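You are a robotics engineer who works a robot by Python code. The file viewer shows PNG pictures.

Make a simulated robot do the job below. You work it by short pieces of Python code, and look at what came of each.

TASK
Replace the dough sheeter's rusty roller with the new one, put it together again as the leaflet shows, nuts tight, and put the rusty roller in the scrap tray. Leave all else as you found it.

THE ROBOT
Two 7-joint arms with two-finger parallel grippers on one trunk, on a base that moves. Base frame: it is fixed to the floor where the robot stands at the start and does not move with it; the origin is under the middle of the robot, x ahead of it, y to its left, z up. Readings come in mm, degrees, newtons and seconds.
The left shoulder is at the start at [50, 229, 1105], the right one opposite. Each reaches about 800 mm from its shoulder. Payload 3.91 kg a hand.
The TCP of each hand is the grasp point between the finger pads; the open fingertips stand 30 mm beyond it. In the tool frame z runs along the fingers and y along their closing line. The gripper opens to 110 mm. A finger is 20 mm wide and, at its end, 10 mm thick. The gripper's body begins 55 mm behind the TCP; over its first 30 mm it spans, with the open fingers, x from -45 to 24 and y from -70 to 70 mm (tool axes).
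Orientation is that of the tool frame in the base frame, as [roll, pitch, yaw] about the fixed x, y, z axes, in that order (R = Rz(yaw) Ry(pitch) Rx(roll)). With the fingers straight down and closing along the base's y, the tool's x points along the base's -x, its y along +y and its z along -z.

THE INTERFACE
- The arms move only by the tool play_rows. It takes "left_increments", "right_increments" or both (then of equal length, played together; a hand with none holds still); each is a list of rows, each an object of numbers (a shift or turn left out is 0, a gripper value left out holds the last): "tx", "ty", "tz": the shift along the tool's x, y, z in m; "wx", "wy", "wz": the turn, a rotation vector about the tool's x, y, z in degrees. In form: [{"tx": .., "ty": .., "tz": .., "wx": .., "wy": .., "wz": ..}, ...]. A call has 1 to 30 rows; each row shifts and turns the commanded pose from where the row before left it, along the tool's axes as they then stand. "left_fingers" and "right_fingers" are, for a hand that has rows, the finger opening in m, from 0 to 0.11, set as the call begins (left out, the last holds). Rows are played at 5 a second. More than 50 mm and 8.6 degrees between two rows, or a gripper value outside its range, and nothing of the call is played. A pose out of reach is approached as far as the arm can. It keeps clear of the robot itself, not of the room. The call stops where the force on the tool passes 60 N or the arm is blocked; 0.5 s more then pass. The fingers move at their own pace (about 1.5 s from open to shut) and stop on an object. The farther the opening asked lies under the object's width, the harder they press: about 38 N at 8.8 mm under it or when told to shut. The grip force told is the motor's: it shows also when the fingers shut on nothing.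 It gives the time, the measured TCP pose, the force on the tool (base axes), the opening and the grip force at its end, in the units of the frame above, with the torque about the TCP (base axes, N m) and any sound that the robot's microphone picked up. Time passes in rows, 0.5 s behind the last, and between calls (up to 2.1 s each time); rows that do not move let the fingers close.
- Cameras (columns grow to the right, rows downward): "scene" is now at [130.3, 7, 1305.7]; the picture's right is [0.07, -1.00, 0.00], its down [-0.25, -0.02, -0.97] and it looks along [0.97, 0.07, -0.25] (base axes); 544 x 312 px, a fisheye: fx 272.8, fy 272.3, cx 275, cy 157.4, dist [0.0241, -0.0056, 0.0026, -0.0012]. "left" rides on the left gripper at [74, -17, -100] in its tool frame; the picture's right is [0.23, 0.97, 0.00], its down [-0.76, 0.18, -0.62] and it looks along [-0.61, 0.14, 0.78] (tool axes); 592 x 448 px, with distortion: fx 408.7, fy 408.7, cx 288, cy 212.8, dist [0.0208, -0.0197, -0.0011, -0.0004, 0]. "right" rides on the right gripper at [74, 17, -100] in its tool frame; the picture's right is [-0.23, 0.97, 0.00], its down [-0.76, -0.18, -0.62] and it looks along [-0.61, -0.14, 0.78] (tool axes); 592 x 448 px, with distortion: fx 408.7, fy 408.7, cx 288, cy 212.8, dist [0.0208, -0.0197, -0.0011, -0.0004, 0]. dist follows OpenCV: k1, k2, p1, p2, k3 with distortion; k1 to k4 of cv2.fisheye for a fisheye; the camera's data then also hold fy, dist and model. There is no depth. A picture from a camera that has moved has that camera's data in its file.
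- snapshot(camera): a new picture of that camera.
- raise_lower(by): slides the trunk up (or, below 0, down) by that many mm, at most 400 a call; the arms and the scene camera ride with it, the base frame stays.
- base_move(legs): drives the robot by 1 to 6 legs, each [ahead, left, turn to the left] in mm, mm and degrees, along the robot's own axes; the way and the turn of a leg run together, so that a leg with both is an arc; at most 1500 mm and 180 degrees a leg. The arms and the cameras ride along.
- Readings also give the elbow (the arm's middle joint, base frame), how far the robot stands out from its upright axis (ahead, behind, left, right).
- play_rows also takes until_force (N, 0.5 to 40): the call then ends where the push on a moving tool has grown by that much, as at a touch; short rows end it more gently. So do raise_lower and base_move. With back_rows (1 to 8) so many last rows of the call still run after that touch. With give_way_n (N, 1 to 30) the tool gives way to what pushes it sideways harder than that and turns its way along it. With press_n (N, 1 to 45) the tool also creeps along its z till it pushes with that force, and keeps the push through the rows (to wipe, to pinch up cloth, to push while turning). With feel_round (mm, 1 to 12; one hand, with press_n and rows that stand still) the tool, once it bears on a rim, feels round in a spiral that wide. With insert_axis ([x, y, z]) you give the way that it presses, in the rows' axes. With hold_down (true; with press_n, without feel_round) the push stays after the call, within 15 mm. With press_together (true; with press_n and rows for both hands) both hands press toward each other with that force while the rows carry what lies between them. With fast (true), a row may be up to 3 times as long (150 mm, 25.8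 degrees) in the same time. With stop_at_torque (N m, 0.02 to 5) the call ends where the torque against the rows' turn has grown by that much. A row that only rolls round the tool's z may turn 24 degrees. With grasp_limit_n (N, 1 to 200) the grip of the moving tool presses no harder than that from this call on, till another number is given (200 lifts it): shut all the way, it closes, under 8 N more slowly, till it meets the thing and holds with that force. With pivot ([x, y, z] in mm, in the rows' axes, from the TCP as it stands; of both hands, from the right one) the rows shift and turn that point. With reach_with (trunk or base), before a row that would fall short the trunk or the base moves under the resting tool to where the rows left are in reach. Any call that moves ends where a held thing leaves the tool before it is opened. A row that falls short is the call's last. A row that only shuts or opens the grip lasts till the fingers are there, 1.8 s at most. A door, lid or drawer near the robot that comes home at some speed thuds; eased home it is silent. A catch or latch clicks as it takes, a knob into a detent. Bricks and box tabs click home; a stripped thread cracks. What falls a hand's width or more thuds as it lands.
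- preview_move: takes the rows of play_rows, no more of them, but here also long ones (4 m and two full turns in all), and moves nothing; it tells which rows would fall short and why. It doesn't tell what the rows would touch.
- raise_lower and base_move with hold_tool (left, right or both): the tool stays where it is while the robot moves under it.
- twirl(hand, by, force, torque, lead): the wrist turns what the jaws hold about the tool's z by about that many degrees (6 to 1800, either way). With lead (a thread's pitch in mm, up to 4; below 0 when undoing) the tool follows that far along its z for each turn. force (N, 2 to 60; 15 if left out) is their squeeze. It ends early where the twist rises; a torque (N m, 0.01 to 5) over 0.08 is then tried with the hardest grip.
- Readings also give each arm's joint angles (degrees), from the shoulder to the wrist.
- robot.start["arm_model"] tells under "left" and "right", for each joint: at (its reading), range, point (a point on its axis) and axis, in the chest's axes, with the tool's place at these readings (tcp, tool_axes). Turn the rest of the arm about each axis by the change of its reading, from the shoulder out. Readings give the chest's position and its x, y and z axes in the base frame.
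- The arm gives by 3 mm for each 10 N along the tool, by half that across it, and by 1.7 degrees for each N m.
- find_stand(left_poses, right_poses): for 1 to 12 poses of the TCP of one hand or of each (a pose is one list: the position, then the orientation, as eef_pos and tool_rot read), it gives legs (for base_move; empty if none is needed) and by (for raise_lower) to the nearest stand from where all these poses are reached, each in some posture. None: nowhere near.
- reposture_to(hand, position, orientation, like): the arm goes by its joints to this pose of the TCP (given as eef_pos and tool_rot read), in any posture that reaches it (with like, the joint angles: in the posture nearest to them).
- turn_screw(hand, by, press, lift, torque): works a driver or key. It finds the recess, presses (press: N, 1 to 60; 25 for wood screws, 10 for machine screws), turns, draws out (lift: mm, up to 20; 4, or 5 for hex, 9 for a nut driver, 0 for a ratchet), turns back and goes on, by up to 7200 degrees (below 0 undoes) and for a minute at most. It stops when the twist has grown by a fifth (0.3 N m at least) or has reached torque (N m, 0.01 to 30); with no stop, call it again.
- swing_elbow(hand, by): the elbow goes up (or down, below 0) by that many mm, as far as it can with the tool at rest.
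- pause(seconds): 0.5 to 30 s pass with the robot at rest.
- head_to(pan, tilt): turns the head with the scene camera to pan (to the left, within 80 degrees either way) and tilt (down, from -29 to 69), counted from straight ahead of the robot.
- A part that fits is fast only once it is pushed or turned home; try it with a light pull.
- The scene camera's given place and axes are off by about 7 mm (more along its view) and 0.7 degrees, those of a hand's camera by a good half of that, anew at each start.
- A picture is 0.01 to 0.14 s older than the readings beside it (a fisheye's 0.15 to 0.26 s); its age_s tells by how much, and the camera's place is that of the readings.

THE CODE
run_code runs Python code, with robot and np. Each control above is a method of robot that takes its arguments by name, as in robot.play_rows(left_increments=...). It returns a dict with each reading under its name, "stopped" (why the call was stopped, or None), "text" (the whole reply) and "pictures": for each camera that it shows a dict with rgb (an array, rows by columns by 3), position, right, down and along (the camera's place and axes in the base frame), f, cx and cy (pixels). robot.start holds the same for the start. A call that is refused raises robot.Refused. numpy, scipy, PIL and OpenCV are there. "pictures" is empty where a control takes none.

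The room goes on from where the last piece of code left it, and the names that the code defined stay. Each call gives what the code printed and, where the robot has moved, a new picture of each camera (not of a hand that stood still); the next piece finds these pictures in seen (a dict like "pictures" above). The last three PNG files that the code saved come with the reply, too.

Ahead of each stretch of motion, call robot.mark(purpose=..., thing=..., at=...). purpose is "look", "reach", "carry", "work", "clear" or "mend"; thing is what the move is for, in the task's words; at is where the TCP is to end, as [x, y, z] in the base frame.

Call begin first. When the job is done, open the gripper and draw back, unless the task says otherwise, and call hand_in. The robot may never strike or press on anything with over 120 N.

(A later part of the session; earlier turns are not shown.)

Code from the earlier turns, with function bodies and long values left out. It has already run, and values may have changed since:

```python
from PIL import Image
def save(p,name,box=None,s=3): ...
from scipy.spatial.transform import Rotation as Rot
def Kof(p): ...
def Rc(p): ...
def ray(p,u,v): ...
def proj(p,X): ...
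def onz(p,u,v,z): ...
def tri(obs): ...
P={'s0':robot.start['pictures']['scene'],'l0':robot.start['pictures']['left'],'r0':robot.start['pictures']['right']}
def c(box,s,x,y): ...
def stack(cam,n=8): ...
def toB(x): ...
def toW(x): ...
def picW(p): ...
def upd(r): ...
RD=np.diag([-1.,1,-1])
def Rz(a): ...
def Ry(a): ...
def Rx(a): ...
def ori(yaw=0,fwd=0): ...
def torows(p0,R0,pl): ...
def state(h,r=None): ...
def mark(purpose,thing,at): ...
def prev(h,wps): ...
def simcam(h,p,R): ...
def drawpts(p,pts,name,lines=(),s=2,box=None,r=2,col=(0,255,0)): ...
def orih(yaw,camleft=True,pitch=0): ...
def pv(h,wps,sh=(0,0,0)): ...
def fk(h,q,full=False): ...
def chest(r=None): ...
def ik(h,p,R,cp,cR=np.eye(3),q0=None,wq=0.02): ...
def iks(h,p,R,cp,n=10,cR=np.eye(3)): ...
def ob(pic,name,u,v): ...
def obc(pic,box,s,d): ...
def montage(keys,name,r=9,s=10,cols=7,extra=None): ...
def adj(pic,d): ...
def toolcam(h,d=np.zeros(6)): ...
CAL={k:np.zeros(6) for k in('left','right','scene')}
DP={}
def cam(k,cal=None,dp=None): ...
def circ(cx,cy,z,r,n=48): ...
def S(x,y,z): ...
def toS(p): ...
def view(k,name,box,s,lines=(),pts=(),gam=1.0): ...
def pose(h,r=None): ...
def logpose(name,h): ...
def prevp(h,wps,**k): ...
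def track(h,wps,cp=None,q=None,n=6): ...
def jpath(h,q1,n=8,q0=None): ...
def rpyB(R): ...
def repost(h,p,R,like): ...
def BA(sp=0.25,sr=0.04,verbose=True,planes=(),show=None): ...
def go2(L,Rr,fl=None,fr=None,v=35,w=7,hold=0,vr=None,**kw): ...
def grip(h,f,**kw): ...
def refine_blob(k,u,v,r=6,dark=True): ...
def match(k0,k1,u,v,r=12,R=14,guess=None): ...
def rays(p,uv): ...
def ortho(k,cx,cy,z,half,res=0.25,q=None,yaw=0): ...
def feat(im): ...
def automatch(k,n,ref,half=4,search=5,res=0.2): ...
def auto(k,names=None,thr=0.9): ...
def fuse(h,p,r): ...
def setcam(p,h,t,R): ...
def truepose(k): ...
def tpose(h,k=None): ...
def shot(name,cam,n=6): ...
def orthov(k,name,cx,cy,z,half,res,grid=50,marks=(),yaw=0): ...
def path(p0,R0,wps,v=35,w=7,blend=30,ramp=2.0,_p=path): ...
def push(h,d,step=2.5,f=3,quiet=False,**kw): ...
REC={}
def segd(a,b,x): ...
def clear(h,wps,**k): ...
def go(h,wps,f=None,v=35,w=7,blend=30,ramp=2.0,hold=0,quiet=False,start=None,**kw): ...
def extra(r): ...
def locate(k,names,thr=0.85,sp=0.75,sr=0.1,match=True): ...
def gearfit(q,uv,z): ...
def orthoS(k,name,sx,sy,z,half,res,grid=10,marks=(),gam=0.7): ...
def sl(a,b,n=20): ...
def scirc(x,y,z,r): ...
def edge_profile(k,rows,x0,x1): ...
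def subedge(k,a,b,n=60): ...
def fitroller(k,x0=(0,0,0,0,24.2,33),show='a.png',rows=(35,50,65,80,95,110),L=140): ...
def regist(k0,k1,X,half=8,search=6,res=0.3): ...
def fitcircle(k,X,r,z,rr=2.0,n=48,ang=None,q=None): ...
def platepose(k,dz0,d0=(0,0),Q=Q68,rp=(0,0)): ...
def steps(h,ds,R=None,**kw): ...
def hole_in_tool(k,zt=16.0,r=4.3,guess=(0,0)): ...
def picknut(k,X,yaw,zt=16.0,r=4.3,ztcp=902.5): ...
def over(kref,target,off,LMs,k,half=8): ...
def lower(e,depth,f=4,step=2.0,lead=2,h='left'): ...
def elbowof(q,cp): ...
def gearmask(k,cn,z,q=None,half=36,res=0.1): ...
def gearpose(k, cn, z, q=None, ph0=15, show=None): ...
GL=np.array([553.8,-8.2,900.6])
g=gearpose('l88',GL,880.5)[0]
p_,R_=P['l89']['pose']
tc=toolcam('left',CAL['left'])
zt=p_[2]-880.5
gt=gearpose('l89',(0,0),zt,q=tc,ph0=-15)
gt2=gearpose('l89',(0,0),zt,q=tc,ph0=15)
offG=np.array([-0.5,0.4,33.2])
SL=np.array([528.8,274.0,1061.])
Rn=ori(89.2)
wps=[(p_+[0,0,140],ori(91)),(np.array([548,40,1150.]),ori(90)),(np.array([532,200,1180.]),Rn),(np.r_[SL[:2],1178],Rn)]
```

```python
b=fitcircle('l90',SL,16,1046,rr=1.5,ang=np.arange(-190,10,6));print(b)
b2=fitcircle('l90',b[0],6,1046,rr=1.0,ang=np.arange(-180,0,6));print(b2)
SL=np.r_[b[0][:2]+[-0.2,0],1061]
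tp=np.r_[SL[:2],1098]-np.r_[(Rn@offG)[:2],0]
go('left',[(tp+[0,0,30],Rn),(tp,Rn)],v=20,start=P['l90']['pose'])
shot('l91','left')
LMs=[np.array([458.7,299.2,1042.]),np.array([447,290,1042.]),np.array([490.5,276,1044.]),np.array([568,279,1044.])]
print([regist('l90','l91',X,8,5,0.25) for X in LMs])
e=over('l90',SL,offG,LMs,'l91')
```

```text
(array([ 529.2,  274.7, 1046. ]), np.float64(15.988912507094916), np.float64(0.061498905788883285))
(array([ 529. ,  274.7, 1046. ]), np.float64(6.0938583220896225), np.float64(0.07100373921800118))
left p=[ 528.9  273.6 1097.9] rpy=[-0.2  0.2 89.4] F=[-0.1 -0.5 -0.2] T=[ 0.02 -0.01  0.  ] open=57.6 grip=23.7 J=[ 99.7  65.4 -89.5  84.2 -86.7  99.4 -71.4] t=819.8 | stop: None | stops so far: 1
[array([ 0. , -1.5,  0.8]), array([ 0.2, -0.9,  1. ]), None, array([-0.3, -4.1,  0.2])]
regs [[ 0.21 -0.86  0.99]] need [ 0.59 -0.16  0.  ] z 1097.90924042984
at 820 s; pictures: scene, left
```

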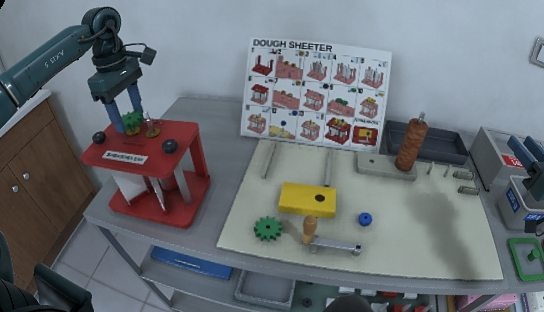

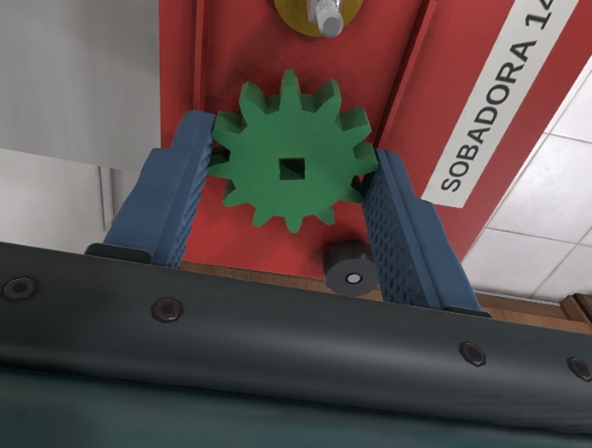

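```python
r=lower(e,21,f=4)
shot('l92','left');print(P['l92']['pose'][0]);view('l92','a.png',(170,30,420,260),4,gam=0.8)
```

```text
left p=[ 529.4  273.7 1079.1] rpy=[-0.2  0.2 89.3] F=[-0.2  1.   2.1] T=[0.05 0.04 0.02] open=57.6 grip=23.2 J=[ 97.6  65.9 -89.9  84.7 -87.4  96.9 -71.5] t=822.4 | stop: None stops so far: 1
[ 529.4  273.7 1079.1]
at 822 s; pictures: scene, left, a.png
```

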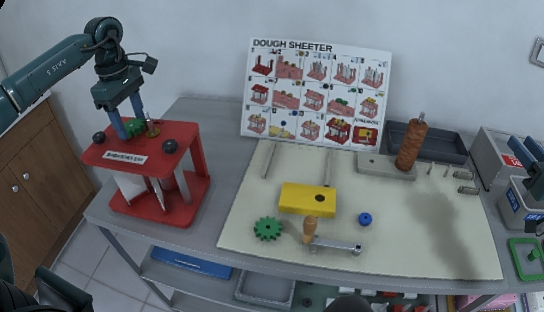

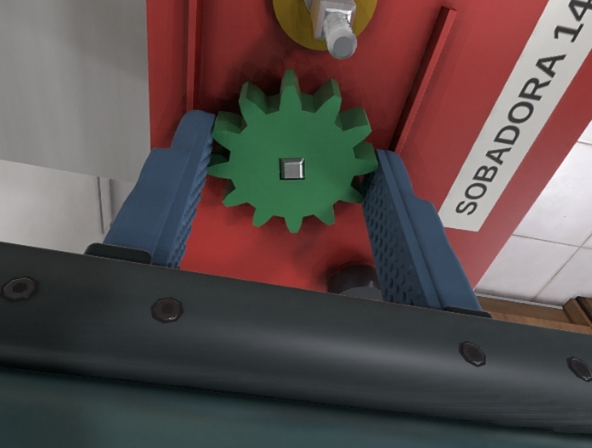

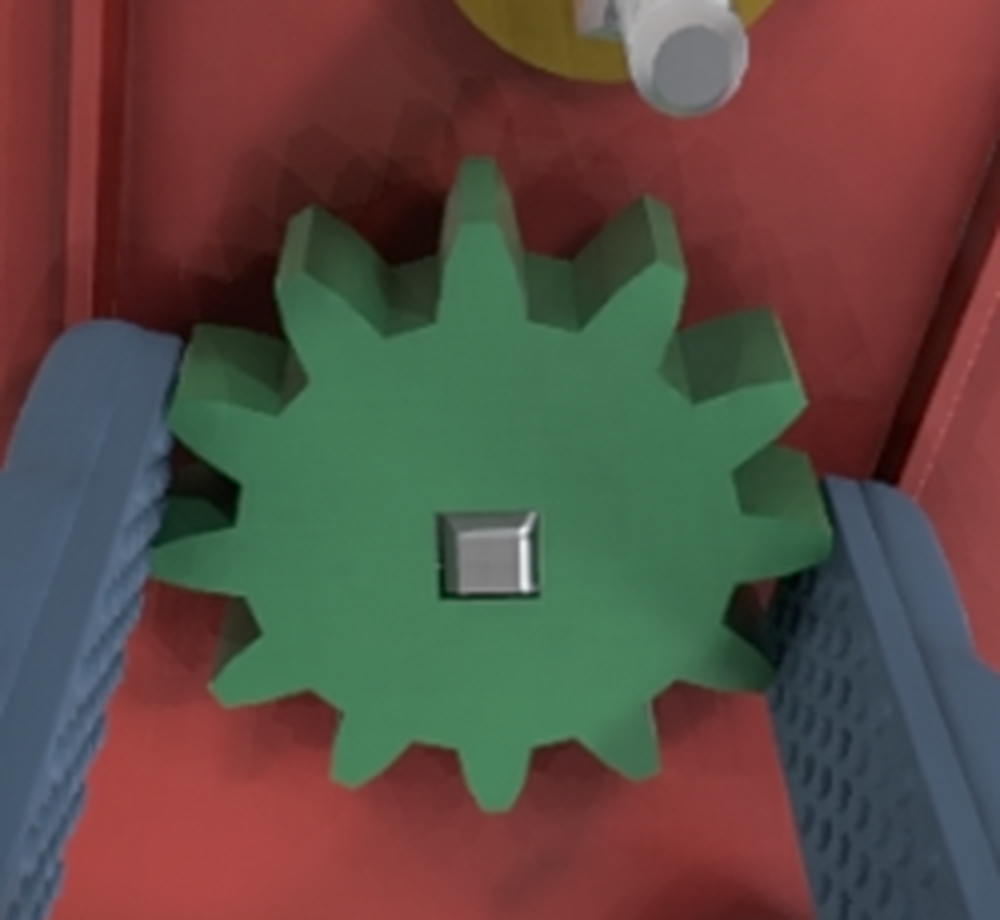

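```python
for k,p in P.items():
    if p.get('cam')=='left' and 'pose' in p and k[1:].isdigit() and 24<int(k[1:])<36: print(k,p['pose'][0],Rot.from_matrix(p['pose'][1]@RD.T).as_euler('xyz',degrees=True))
orthov('l92','b.png',530,222,1081,12,0.04,grid=5)
```

```text
l25 [ 561.7 -114.5  904.4] [-0.1  0.  91.9]
l26 [ 529.8  218.9 1122.8] [-0.1 -0.  92.4]
l27 [ 531.6  220.9 1077.7] [ 0.1 -0.  80.1]
l28 [ 531.4  221.  1078.1] [ 0.  -0.  80.1]
l29 [ 530.1  220.8 1140.2] [ 0.1 -0.  80. ]
l30 [469.5 -42.4 898.7] [ 0.2  0.2 90. ]
l31 [ 528.9  275.8 1101. ] [ 0.  -0.  91.1]
l32 [ 528.8  272.3 1078.8] [ 0.   0.  91.1]
l33 [ 526.9  271.9 1098.8] [ 0. -0. 91.]
l34 [553.6 -10.4 899.9] [ 0.  0. 91.]
l35 [ 487.3  151.9 1098. ] [ 0.1  0.1 92.2]
at 822 s; pictures: b.png
```

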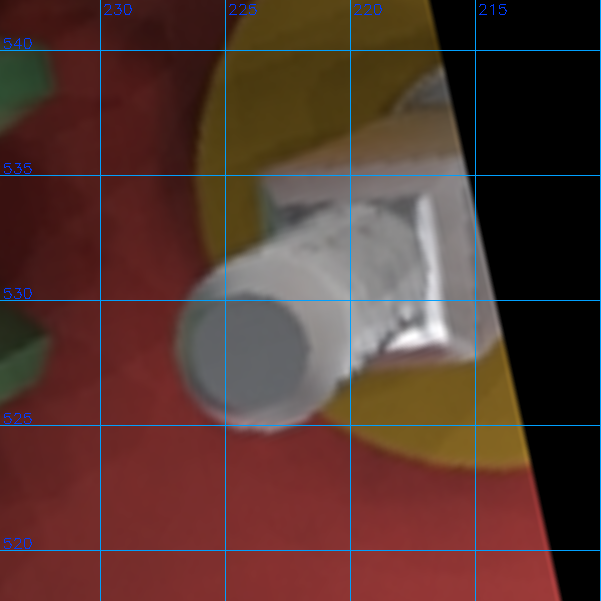

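```python
cr=lambda k:np.array(Image.fromarray(P[k]['rgb']).crop((190,0,400,240)).resize((630,720),Image.LANCZOS))
Image.fromarray(np.hstack([cr('l32'),cr('l92')])).save('a.png')
for k in ('l32','l92'):
    locate(k,['labFL','labBL'],thr=0.7)
    print(gearpose(k,SL,1059))
```

```text
l32 n 1 rms 0.02 true [ 528.55  272.32 1078.98] [ 0.03  0.   91.07] read [ 528.83  272.28 1078.76]
(array([ 528.2,  275. , 1059. ]), np.float64(18.332290636463973), np.float64(3.2284292103398893), np.float64(0.054720419816228105))
l92 n 2 rms 3.10 true [ 529.96  273.45 1079.69] [-0.2   0.2  89.31] read [ 529.37  273.66 1079.08]
(array([ 529.9,  274.9, 1059. ]), np.float64(14.172115847312194), np.float64(4.0509958642066834), np.float64(0.08336344215737412))
at 822 s; pictures: a.png
```

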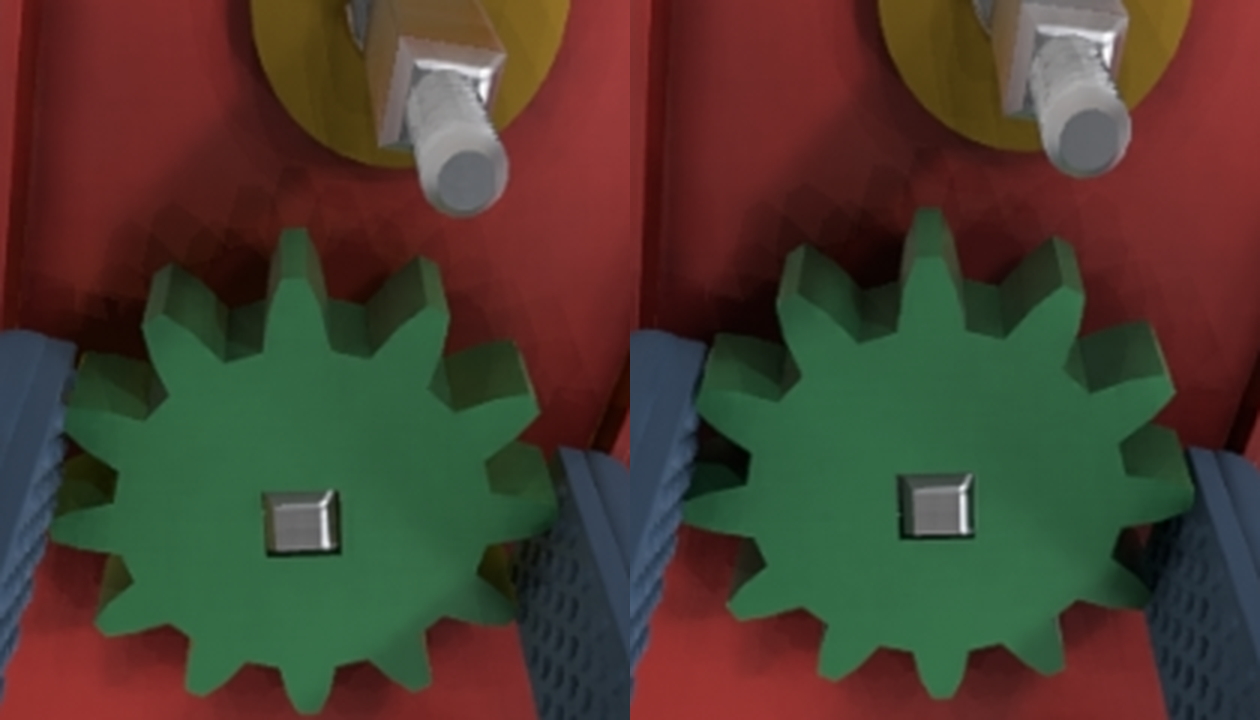

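```python
GR=np.array([468.7,-42.8,901.0])
p_,R_=pose('left')
mark('clear','gear on the new roller',p_+[0,0,60])
grip('left',74)
wps=[(p_+[0,0,75],R_),(np.array([500,130,1170.]),ori(89.4)),(np.array([472,-20,1120.]),ori(89.4)),(GR+[0,0,110],ori(89.4)),(GR+[0,0,28],ori(89.4))]
if clear('left',wps+[(GR,ori(89.4))])>78:
    mark('reach','gear for the drive shaft',GR)
    go('left',wps)
    shot('l93','left');g=gearpose('l93',GR,880.5);print(P['l93']['pose'][0],g)
```

```text
left p=[ 529.5  273.8 1079.3] rpy=[-0.2  0.2 89.3] F=[-0.4 -0.6  0. ] T=[0.   0.02 0.02] open=73.6 grip=0.2 J=[ 97.4  65.8 -89.9  84.8 -87.5  96.8 -71.4] t=823.2 | stop: None | stops so far: 1
clear {'stud': 167, 'nutR': 125, 'plateFR': 112, 'plateBR': 184, 'nutL': 215} err 0.0 [  89.5   30.3 -112.   103.1  -95.7   68.5  -16.6]
left p=[469.2 -44.3 925.9] rpy=[-0.1 -0.1 89.3] F=[ 0.2 -0.2  0.1] T=[-0.06 -0.03  0.  ] open=73.6 grip=0.1 J=[  85.    32.8 -101.3  104.8  -97.9   77.7  -17.1] t=827.5 | stop: None | stops so far: 1
[469.2 -44.3 925.9] (array([468.4, -42.7, 880.5]), np.float64(14.8082053936376), np.float64(4.505126972417141), np.float64(0.033834189552371274))
at 827 s; pictures: scene, left
```

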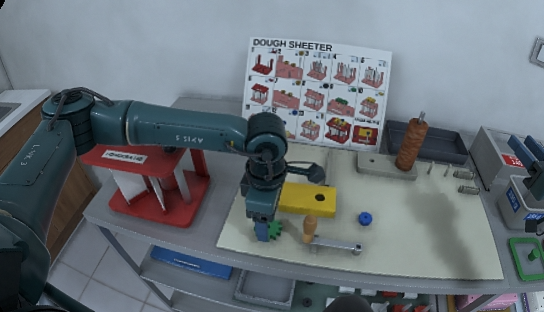

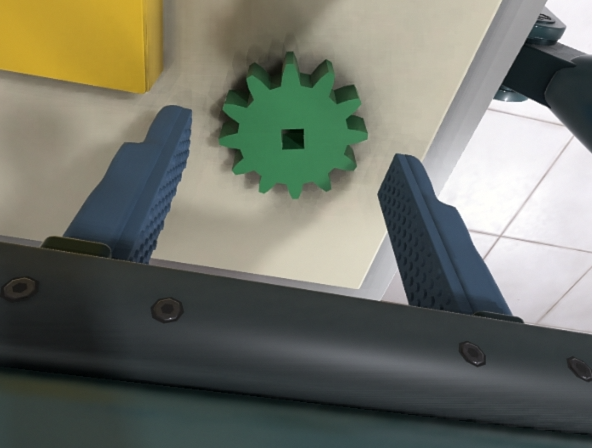

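```python
GR=np.array([468.6,-42.8,900.8])
go('left',[(GR,ori(89.7))],v=12,start=P['l93']['pose'])
shot('tmp','left');p_,R_=P['tmp']['pose'];g=gearpose('tmp',GR,880.5);d=np.r_[(g[0]-p_)[:2]*0.7,np.clip(900.8-p_[2],-1.5,0)];print(g,d)
go('left',[p_+d],f=51,hold=5,start=(p_,R_)) if np.linalg.norm(d)>0.5 else grip('left',51)
shot('l94','left');p_,R_=P['l94']['pose'];zt=p_[2]-880.5
gt=gearpose('l94',(0,0),zt,q=tc,ph0=-15);print(p_,gt,gearpose('l94',GR,880.5))
```

```text
left p=[468.5 -41.7 901.2] rpy=[-0.1 -0.2 89.9] F=[-0.4  0.5 -0.4] T=[ 0.01 -0.    0.  ] open=73.6 grip=0.1 J=[  82.4   32.5 -102.6  103.7 -100.5   75.6  -16.7] t=828.8 | stop: None | stops so far: 1
(array([469.1, -42.1, 880.5]), np.float64(15.936792419689008), np.float64(4.54432806658849), np.float64(0.028272148389075102)) [ 0.5 -0.3 -0.4]
left p=[468.9 -41.3 901.1] rpy=[-0.1 -0.2 89.9] F=[0.6 0.3 0.3] T=[-0.01 -0.04 -0.02] open=57.5 grip=23.0 J=[  82.4   32.6 -102.6  103.6 -100.5   75.5  -16.9] t=830.6 | stop: None | stops so far: 1
[468.9 -41.3 901.1] (array([ 0.8,  0.2, 20.6]), np.float64(-15.550000018013817), np.float64(4.520871609821185), np.float64(0.050622575908434886)) (array([468.7, -42.1, 880.5]), np.float64(15.55732091770732), np.float64(4.522052466796334), np.float64(0.04977417201609713))
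at 831 s; pictures: scene, left
```

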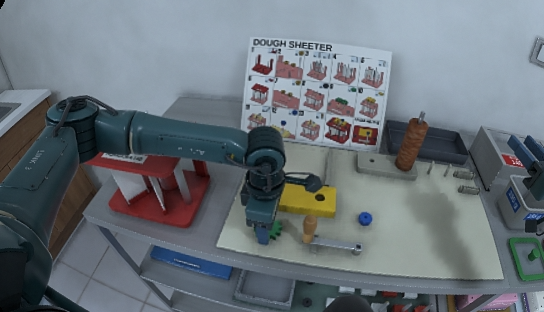

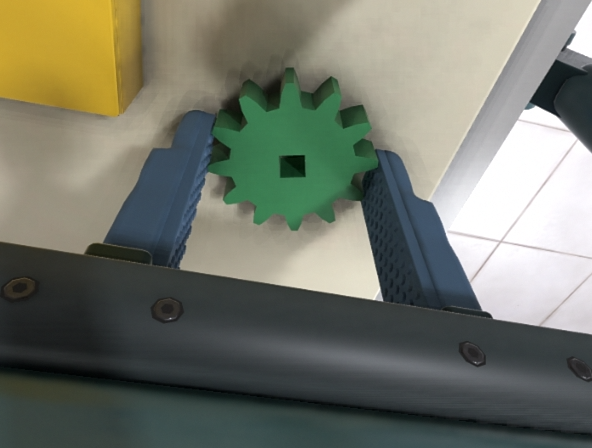

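```python
offG=np.r_[gt[0][:2],zt+12];ztG=zt
for k in ('l91','l92'):
    DP.pop(k,None)
    print(k,fitcircle(k,[530.6,221],2.3,1097.5,rr=0.7),regist('l92',k,np.array([449,240,1042.]),8,5,0.25))
st=fitcircle('l92',[530.6,221],2.3,1097.5,rr=0.7)[0]
view('l92','a.png',(300,0,380,80),10,lines=[circ(st[0],st[1],1097.5,2.3),circ(st[0],st[1],1046,16)])
Rn=ori(79.8);tp=np.r_[st[:2],1136]-np.r_[(Rn@offG)[:2],0]
mark('carry','gear for the drive shaft',np.r_[tp[:2],1079])
wps=[(p_+[0,0,150],ori(89)),(np.array([490,40,1140.]),ori(86)),(np.array([524,190,1160.]),Rn),(tp+[0,0,22],Rn),(tp,Rn)]
go('left',wps,start=(p_,R_),blend=20)
shot('l95','left')
LMs=[np.array([449,240,1042.]),np.array([449,225,1042.]),np.array([448,255,1042.])]
e=over('l92',st,offG,LMs,'l95');print([regist('l92','l95',X,8,5,0.25) for X in LMs])
```

```text
l91 (array([ 530.9,  220.9, 1097.5]), np.float64(2.3162053182816424), np.float64(0.10893340615386582)) [-0.2  0.8  1. ]
l92 (array([ 530.7,  220.1, 1097.5]), np.float64(2.2700635188943195), np.float64(0.10002696212496565)) [ 0. -0.  1.]
left p=[ 530.6  221.2 1134.6] rpy=[ 0.   0.4 79.5] F=[0.4 0.6 0.1] T=[-0.01 -0.05 -0.03] open=57.5 grip=22.8 J=[102.7  60.4 -87.7  86.8 -84.1 103.5 -73.1] t=834.2 | stop: None | stops so far: 1
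regs [[-1.1   0.24  0.98]
 [-1.1   0.18  0.98]
 [-1.09  0.3   0.98]] need [-0.65  0.08  0.  ] z 1134.5993217423754
[array([-1.1,  0.2,  1. ]), array([-1.1,  0.2,  1. ]), array([-1.1,  0.3,  1. ])]
at 834 s; pictures: scene, left, a.png
```

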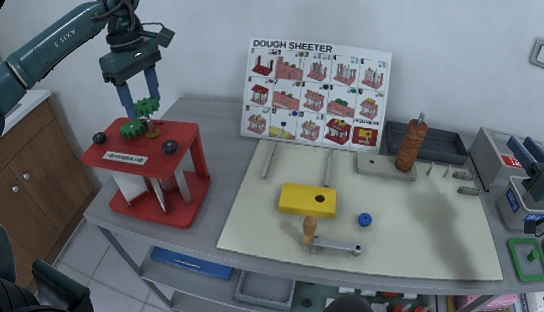

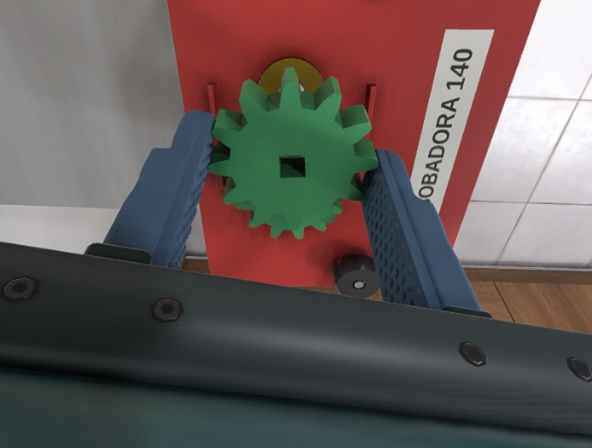

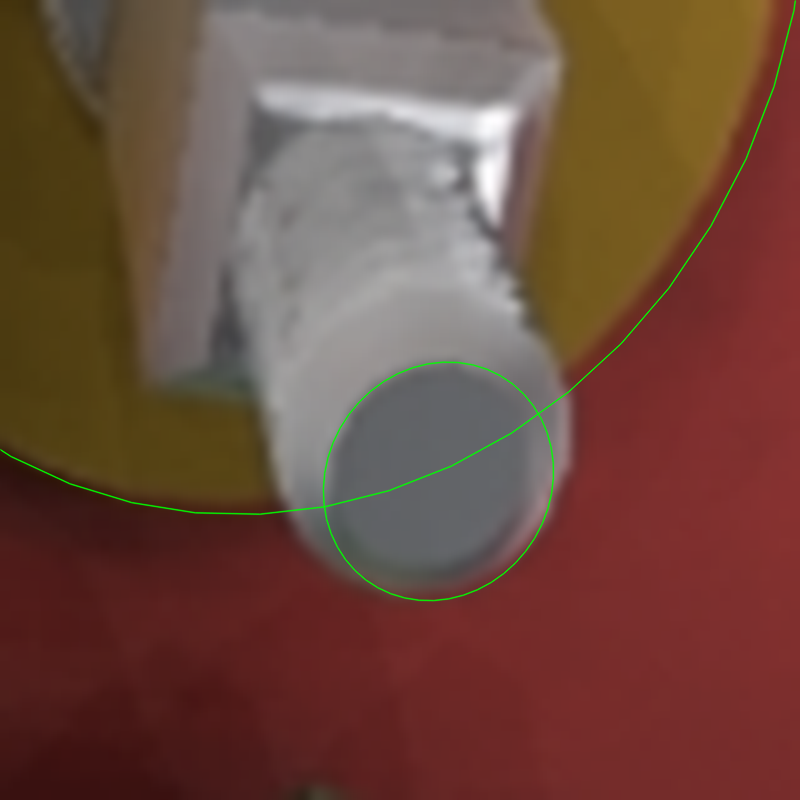

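```python
r=lower(e+[0.15,0,0],38,f=4,step=3.5)
shot('l96','left');print(P['l96']['pose'][0]);view('l96','a.png',(170,30,420,300),4,gam=0.8)
```

```text
left p=[ 530.5  221.5 1097.2] rpy=[ 0.   0.3 79.4] F=[-0.2  0.3 -0.6] T=[-0.    0.01  0.01] open=57.5 grip=23.0 J=[ 98.5  61.8 -88.7  89.1 -85.8  98.7 -72.6] t=837.1 | stop: None stops so far: 1
[ 530.5  221.5 1097.2]
at 837 s; pictures: scene, left, a.png
```

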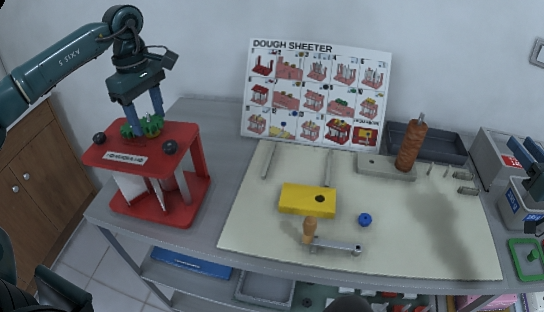

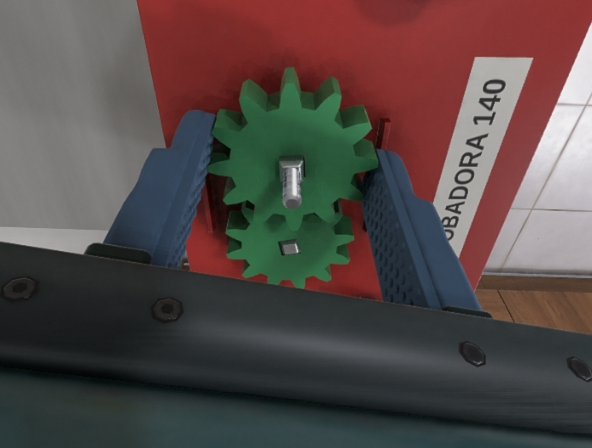

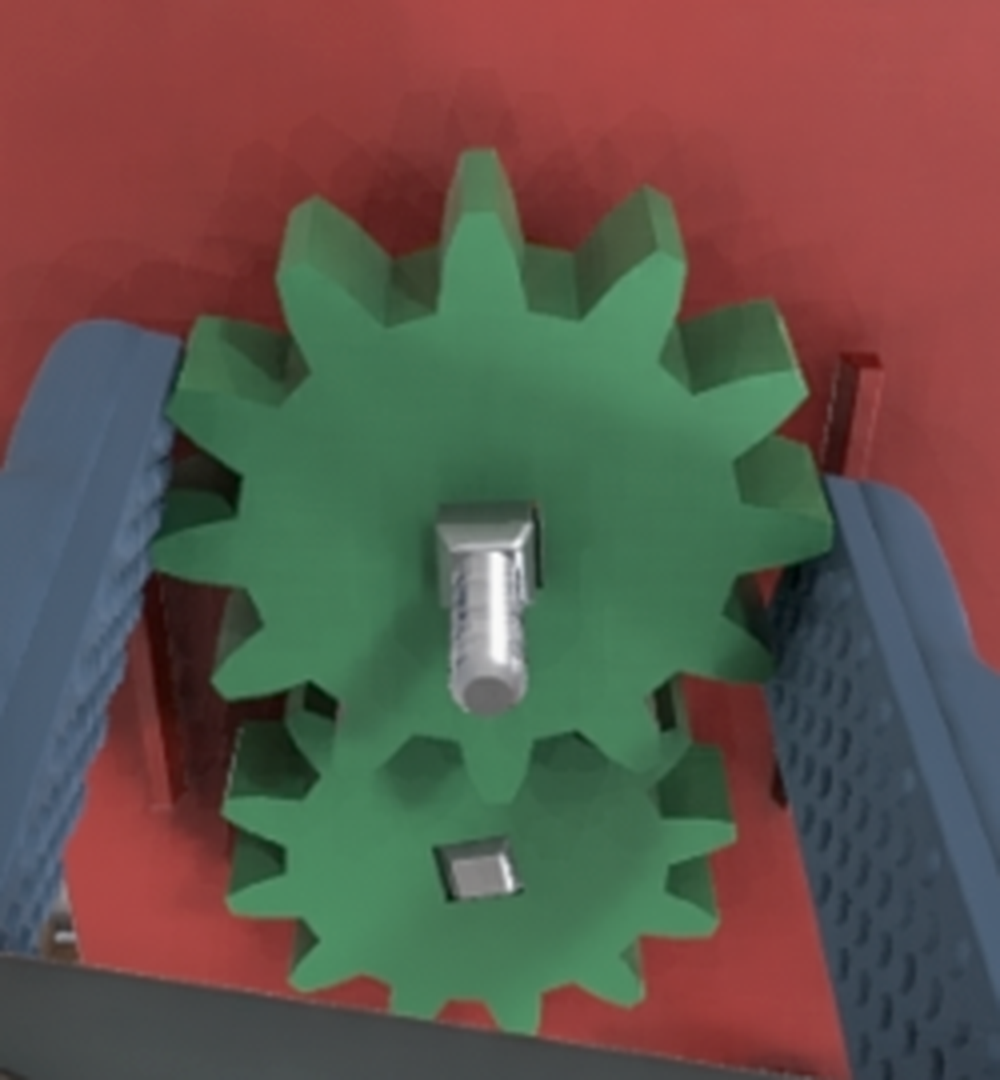

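```python
print(gearpose('l96',SL,1059))
r=lower(np.array([0.2,0,0]),21,f=4,step=2.0)
shot('l97','left');print(P['l97']['pose'][0]);view('l97','a.png',(170,30,420,300),4,gam=0.8)
Image.fromarray(np.hstack([np.array(Image.fromarray(P[k]['rgb']).crop((190,50,400,300)).resize((630,750),Image.LANCZOS)) for k in('l28','l97')])).save('a.png')
```

```text
(array([ 529.3,  275.9, 1059. ]), np.float64(10.69996880709943), np.float64(4.316623530567567), np.float64(0.12986628146572743))
left p=[ 531.6  221.4 1080.4] rpy=[-0.   0.3 79.4] F=[-0.4  0.2  0.8] T=[-0.    0.01 -0.02] open=57.5 grip=22.8 J=[ 96.7  62.2 -89.   89.6 -86.6  96.8 -72.6] t=840.0 | stop: stopped in row 12 (left hand): the force on the tool changed by as much as was asked; the commanded pose now lies on the row's line, as far along as the tool got stops so far: 1
[ 531.6  221.4 1080.4]
at 840 s; pictures: scene, left, a.png
```

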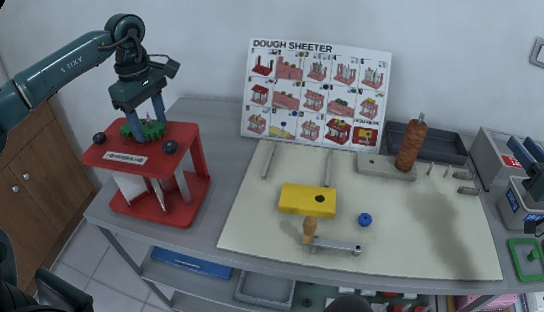

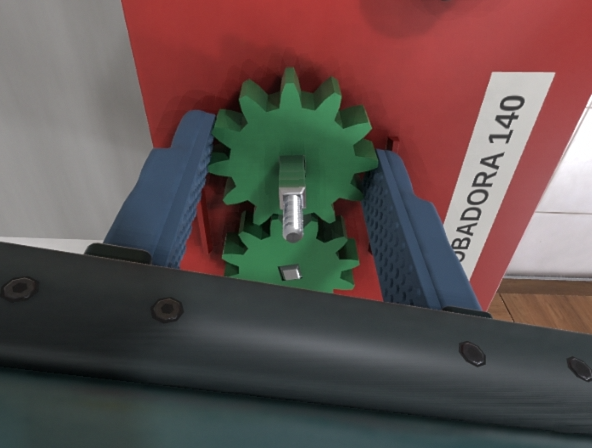

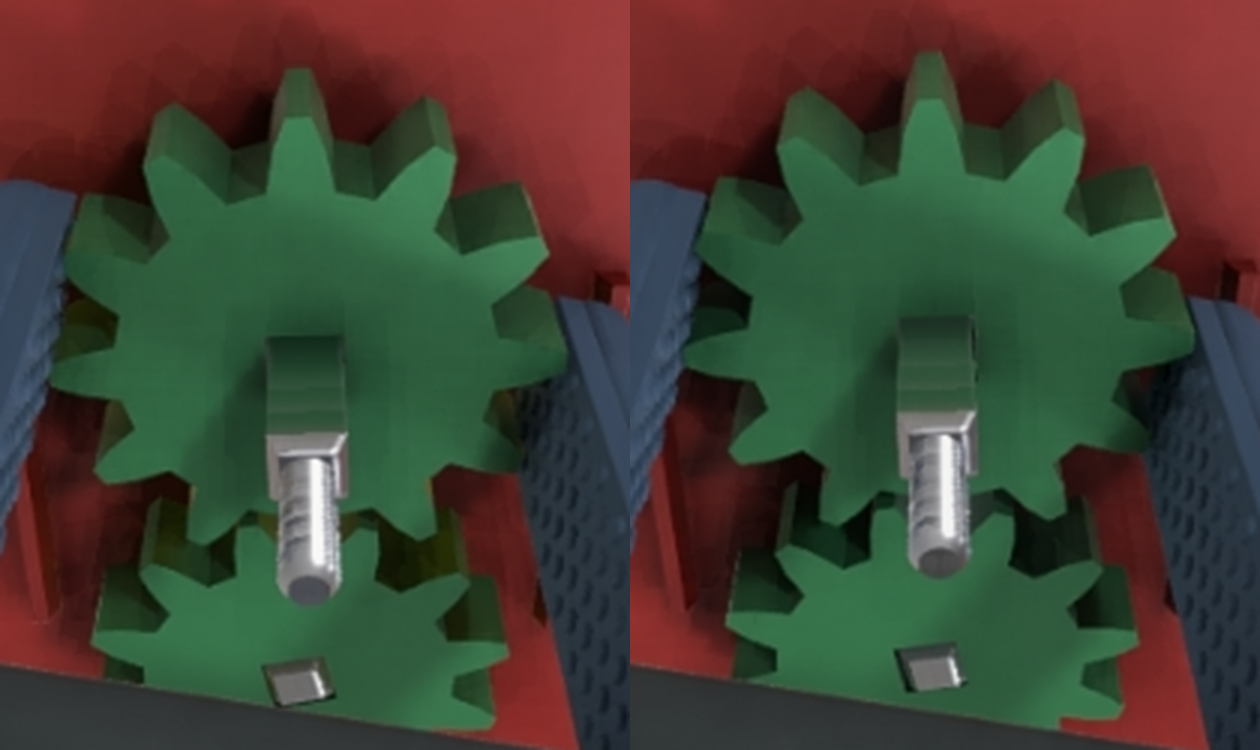

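```python
CP=REC['cover_park'][0].copy()
p_,R_=pose('left')
mark('clear','gear on the drive shaft',p_+[0,0,60])
grip('left',74)
wps=[(p_+[0,0,72],R_),(np.array([540,110,1165.]),ori(84)),(np.array([558,-80,1100.]),ori(91)),(CP+[0,0,110],ori(92)),(CP+[0,0,45],ori(92))]
if clear('left',wps+[(CP,ori(92))])>78:
    mark('reach','yellow cover',CP)
    go('left',wps,f=90)
    shot('l98','left');print(P['l98']['pose'][0])
for k,p in P.items():
    if p.get('cam')=='left' and 'pose' in p and k[1:].isdigit() and 17<int(k[1:])<26: print(k,p['pose'][0],Rot.from_matrix(p['pose'][1]@RD.T).as_euler('xyz',degrees=True))
ims=[P[k]['rgb'] for k in ['l23','l24','l25','l98']]
Image.fromarray(np.vstack([np.hstack(ims[:2]),np.hstack(ims[2:])])).save('a.png')
```

```text
left p=[ 531.5  221.3 1080.3] rpy=[-0.   0.3 79.4] F=[0.3 0.2 0.4] T=[-0.01 -0.03  0.02] open=73.6 grip=0.1 J=[ 96.7  62.2 -89.   89.7 -86.6  96.8 -72.6] t=840.6 | stop: None | stops so far: 1
clear {'stud': 179, 'nutR': 138, 'plateFR': 134, 'plateBR': 181, 'nutL': 237} err 0.0 [  85.3   12.1 -105.8   72.1  -89.3   72.7  -27.5]
left p=[ 561.2 -113.4  947.3] rpy=[-0.  -0.1 92.3] F=[-0.9  0.6  0.1] T=[ 0.03 -0.03 -0.02] open=89.8 grip=0.0 J=[ 85.1  14.3 -96.4  74.9 -92.6  81.5 -26.5] t=844.6 | stop: None | stops so far: 1
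[ 561.2 -113.4  947.3]
l18 [ 484.6  219.2 1131.6] [  -0.    -0.3 -177.3]
l19 [ 487.1  215.7 1102.5] [   0.2    0.3 -175.5]
l20 [ 487.   215.8 1158.3] [   0.3    0.2 -175.5]
l21 [ 451.5 -190.   920.6] [ 0.1 -0.1 90. ]
l22 [ 451.6 -191.7  913.1] [ 0.1 -0.  90.1]
l23 [ 526.9  247.5 1119.5] [ 0.1  0.1 92.4]
l24 [ 529.6  247.  1079.1] [ 0.4 -0.  92. ]
l25 [ 561.7 -114.5  904.4] [-0.1  0.  91.9]
at 845 s; pictures: scene, left, a.png
```

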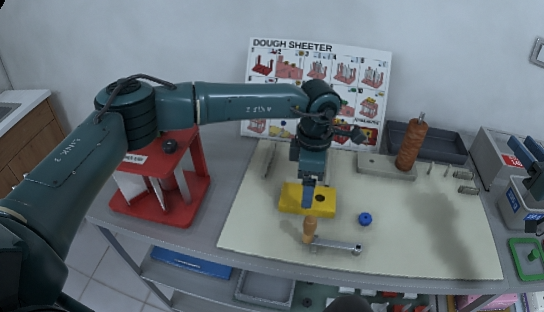

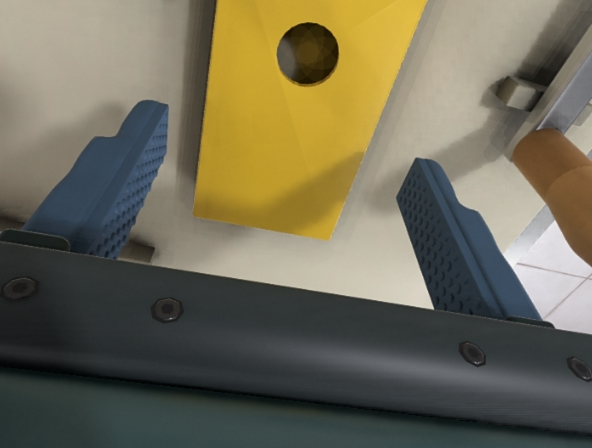

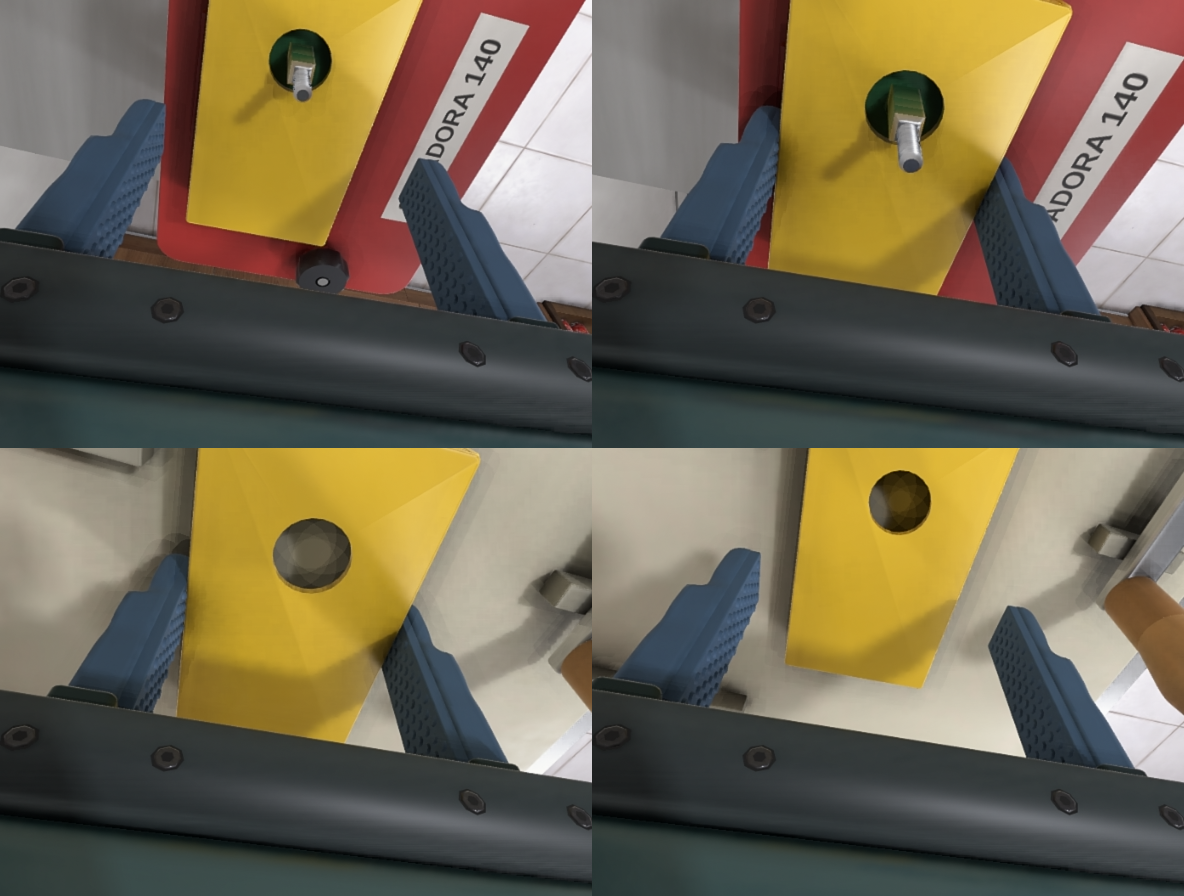

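```python
for k in ('l24','l25'):
    h_=fitcircle(k,(26.5,0),12,12.0,rr=2,q=tc,ang=np.arange(-100,100,5));print(k,'in tool',h_)
hc=fitcircle('l98',(562.5,-141),12,892.7,rr=2,ang=np.arange(170,370,5));print(hc)
print(fitcircle('l25',(562.5,-141),12,892.7,rr=2,ang=np.arange(170,370,5)),fitcircle('l24',(530.5,220.5),12,1066.3,rr=2,ang=np.arange(170,370,5)),fitcircle('l23',(530.5,220.5),12,1066.3,rr=2,ang=np.arange(170,370,5)))
orthov('l98','a.png',562,-110,892.7,(50,75),0.15,grid=10,marks=[circ(hc[0][0],hc[0][1],892.7,hc[1])])
```

```text
l24 in tool (array([26.6,  0.1, 12. ]), np.float64(11.847698452788388), np.float64(0.042188510856971284))
l25 in tool (array([26.6,  0. , 12. ]), np.float64(11.841732866908394), np.float64(0.05414931322359707))
(array([ 562.8, -142.3,  892.7]), np.float64(11.639047502272403), np.float64(0.04466283023031271))
(array([ 562.6, -141.3,  892.7]), np.float64(11.814047530055717), np.float64(0.03669923049036772)) (array([ 530.9,  220.7, 1066.3]), np.float64(11.926618669967052), np.float64(0.024951211876241608)) (array([ 530.8,  220.4, 1066.3]), np.float64(11.820686447743448), np.float64(0.03081856472626754))
at 845 s; pictures: a.png
```

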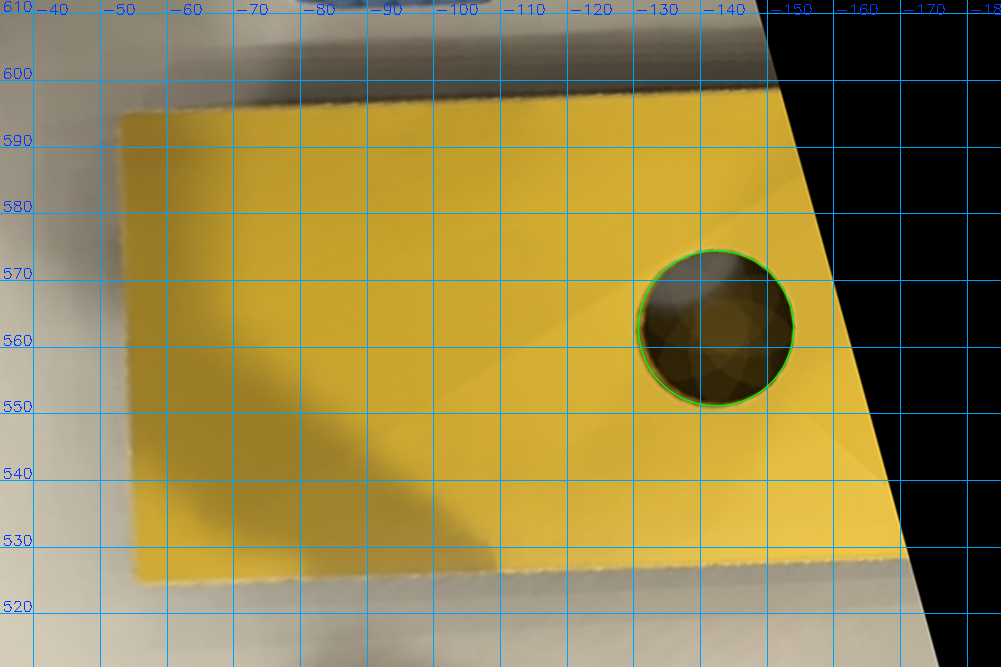

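```python
Rn=ori(92);CP=np.r_[(hc[0]-Rn@[26.6,0,0])[:2]+[0,0.3],904.4]
go('left',[(CP,Rn)],v=15,start=P['l98']['pose'])
shot('tmp','left');p_,R_=P['tmp']['pose']
h_=fitcircle('tmp',(26.5,0),12,p_[2]-892.6,rr=2.5,q=tc,ang=np.arange(-100,100,5));print(h_)
d=R_@np.r_[h_[0][:2]-[26.6,0],0]*0.8
go('left',[p_+d],f=64,hold=5,start=(p_,R_)) if np.linalg.norm(d)>0.5 else grip('left',64)
shot('l99','left');p_,R_=P['l99']['pose']
for z_ in (11,12,13): print(fitcircle('l99',(26.5,0),12,z_,rr=2.5,q=tc,ang=np.arange(-100,100,5)))
Image.fromarray(np.hstack([P['l25']['rgb'],P['l99']['rgb']])).save('a.png')
```

```text
left p=[ 562.7 -116.5  905.6] rpy=[ 0.1 -0.1 91.8] F=[-0.5 -0.2 -0.6] T=[ 0.01 -0.    0.01] open=89.8 grip=0.1 J=[ 81.1  12.7 -98.3  71.4 -95.1  77.7 -28.1] t=846.1 | stop: None | stops so far: 1
(array([25.7,  0.3, 13. ]), np.float64(11.87612676266549), np.float64(0.03289865498236644))
left p=[ 561.2 -114.9  905.1] rpy=[ 0.1 -0.1 91.8] F=[ 0.5 -0.6 -0.6] T=[-0.    0.01  0.02] open=71.3 grip=28.9 J=[ 81.1  12.9 -98.3  71.7 -95.2  77.6 -28.1] t=847.8 | stop: None | stops so far: 1
(array([26.6, -0.3, 11. ]), np.float64(11.713180857545636), np.float64(0.03353932296891404))
(array([26.2, -0.1, 12. ]), np.float64(11.815393227811962), np.float64(0.03401023055027785))
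(array([25.8,  0. , 13. ]), np.float64(11.915846403341245), np.float64(0.03302143246858602))
at 848 s; pictures: scene, left, a.png
```

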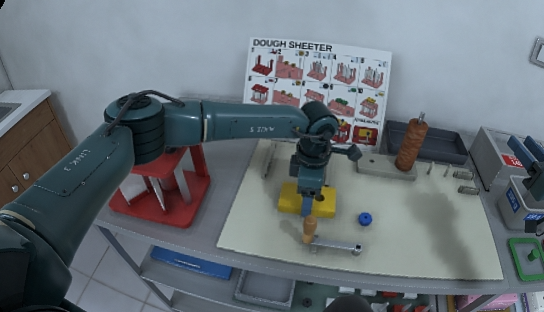

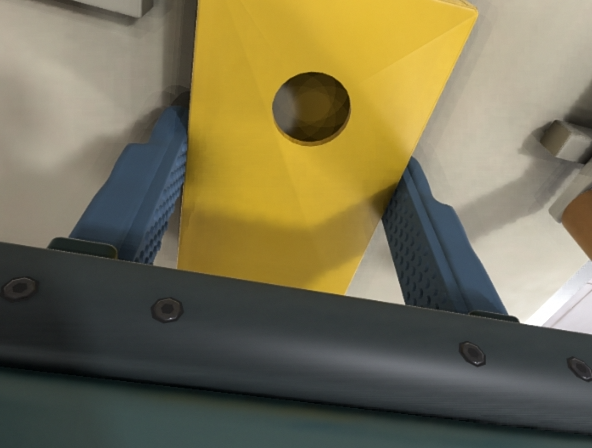

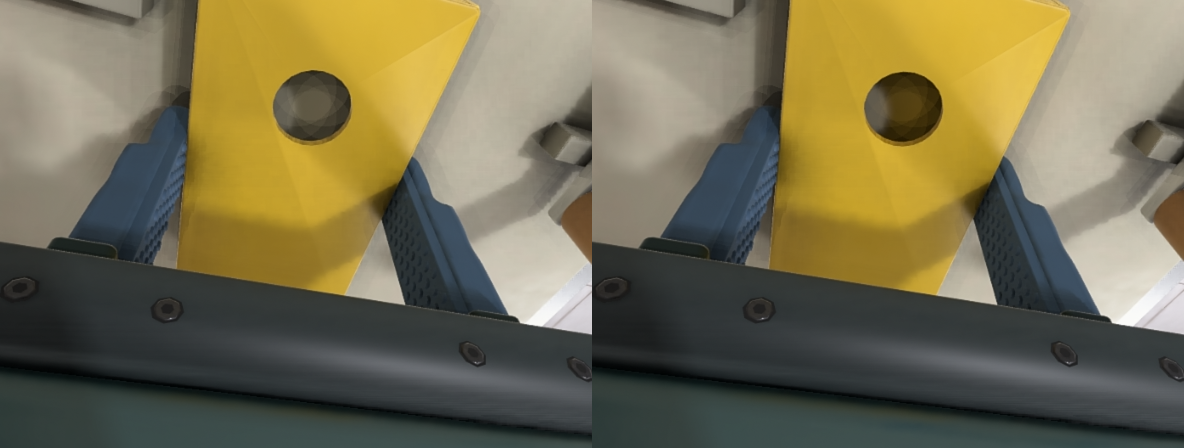

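```python
offC=np.array([26.1,-0.1,12.3]);Rn=ori(92)
HC=np.array([530.9,220.9,1066.3])
tp=np.r_[(HC-Rn@offC)[:2],1101]
mark('carry','yellow cover',np.r_[tp[:2],1079])
wps=[(p_+[0,0,130],Rn),(np.array([550,-30,1135.]),Rn),(np.array([535,150,1168.]),Rn),(np.r_[tp[:2],1160],Rn),(np.r_[tp[:2],1125],Rn)]
go('left',wps,start=(p_,R_),blend=20)
shot('l100','left')
LMs=[np.array([450,205,1042.]),np.array([449,225,1042.]),np.array([449,245,1042.])]
print([regist('l24','l100',X,8,5,0.25) for X in LMs])
print(fitcircle('l100',(26.5,0),12,12.3,rr=2.5,q=tc,ang=np.arange(-100,100,5)))
HC24=np.array([530.9,220.7,1066.3])
e=over('l24',HC24,offC,LMs,'l100')
```

```text
left p=[ 530.7  246.6 1125. ] rpy=[-0.1  0.1 92.3] F=[-0.5  0.1 -0.2] T=[0.04 0.01 0.04] open=71.3 grip=29.7 J=[102.2  62.6 -88.4  85.3 -85.3 102.7 -64.2] t=852.0 | stop: None | stops so far: 1
[array([0.2, 0.2, 1. ]), array([0.3, 0.1, 1. ]), array([0.3, 0.1, 1. ])]
(array([26.1, -0. , 12.3]), np.float64(11.848299912848216), np.float64(0.02865346043998418))
regs [[0.21 0.17 0.99]
 [0.27 0.14 0.99]
 [0.29 0.11 0.99]] need [-0.73  0.38  0.  ] z 1124.979888552342
at 852 s; pictures: scene, right, left
```

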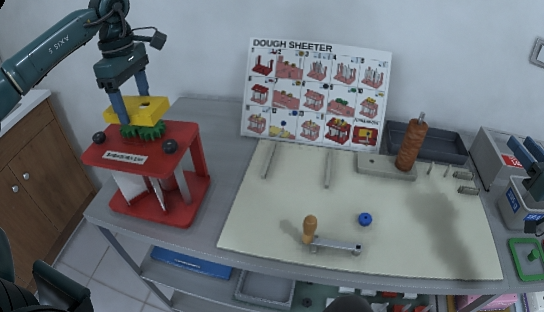

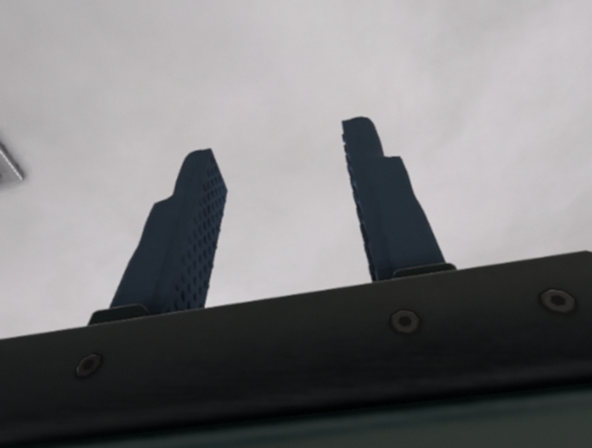

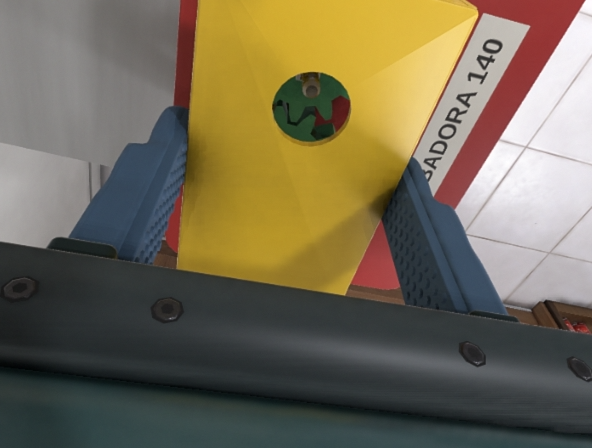

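```python
r=lower(e,40,f=4,step=4)
shot('l101','left');e=over('l24',HC24,offC,LMs,'l101')
Image.fromarray(np.hstack([P['l24']['rgb'],P['l101']['rgb']])).save('a.png')
```

```text
left p=[ 530.6  247.  1085.5] rpy=[-0.   0.  92.3] F=[-0.1 -0.3  0.2] T=[ 0.07 -0.    0.01] open=71.3 grip=29.3 J=[ 97.8  64.  -89.4  87.4 -86.9  97.6 -63.8] t=854.8 | stop: None stops so far: 1
regs [[-0.24  0.91  0.99]
 [-0.21  0.97  1.  ]
 [-0.18  1.01  0.99]] need [-1.07  0.71  0.  ] z 1085.533536865938
at 855 s; pictures: scene, right, left, a.png
```

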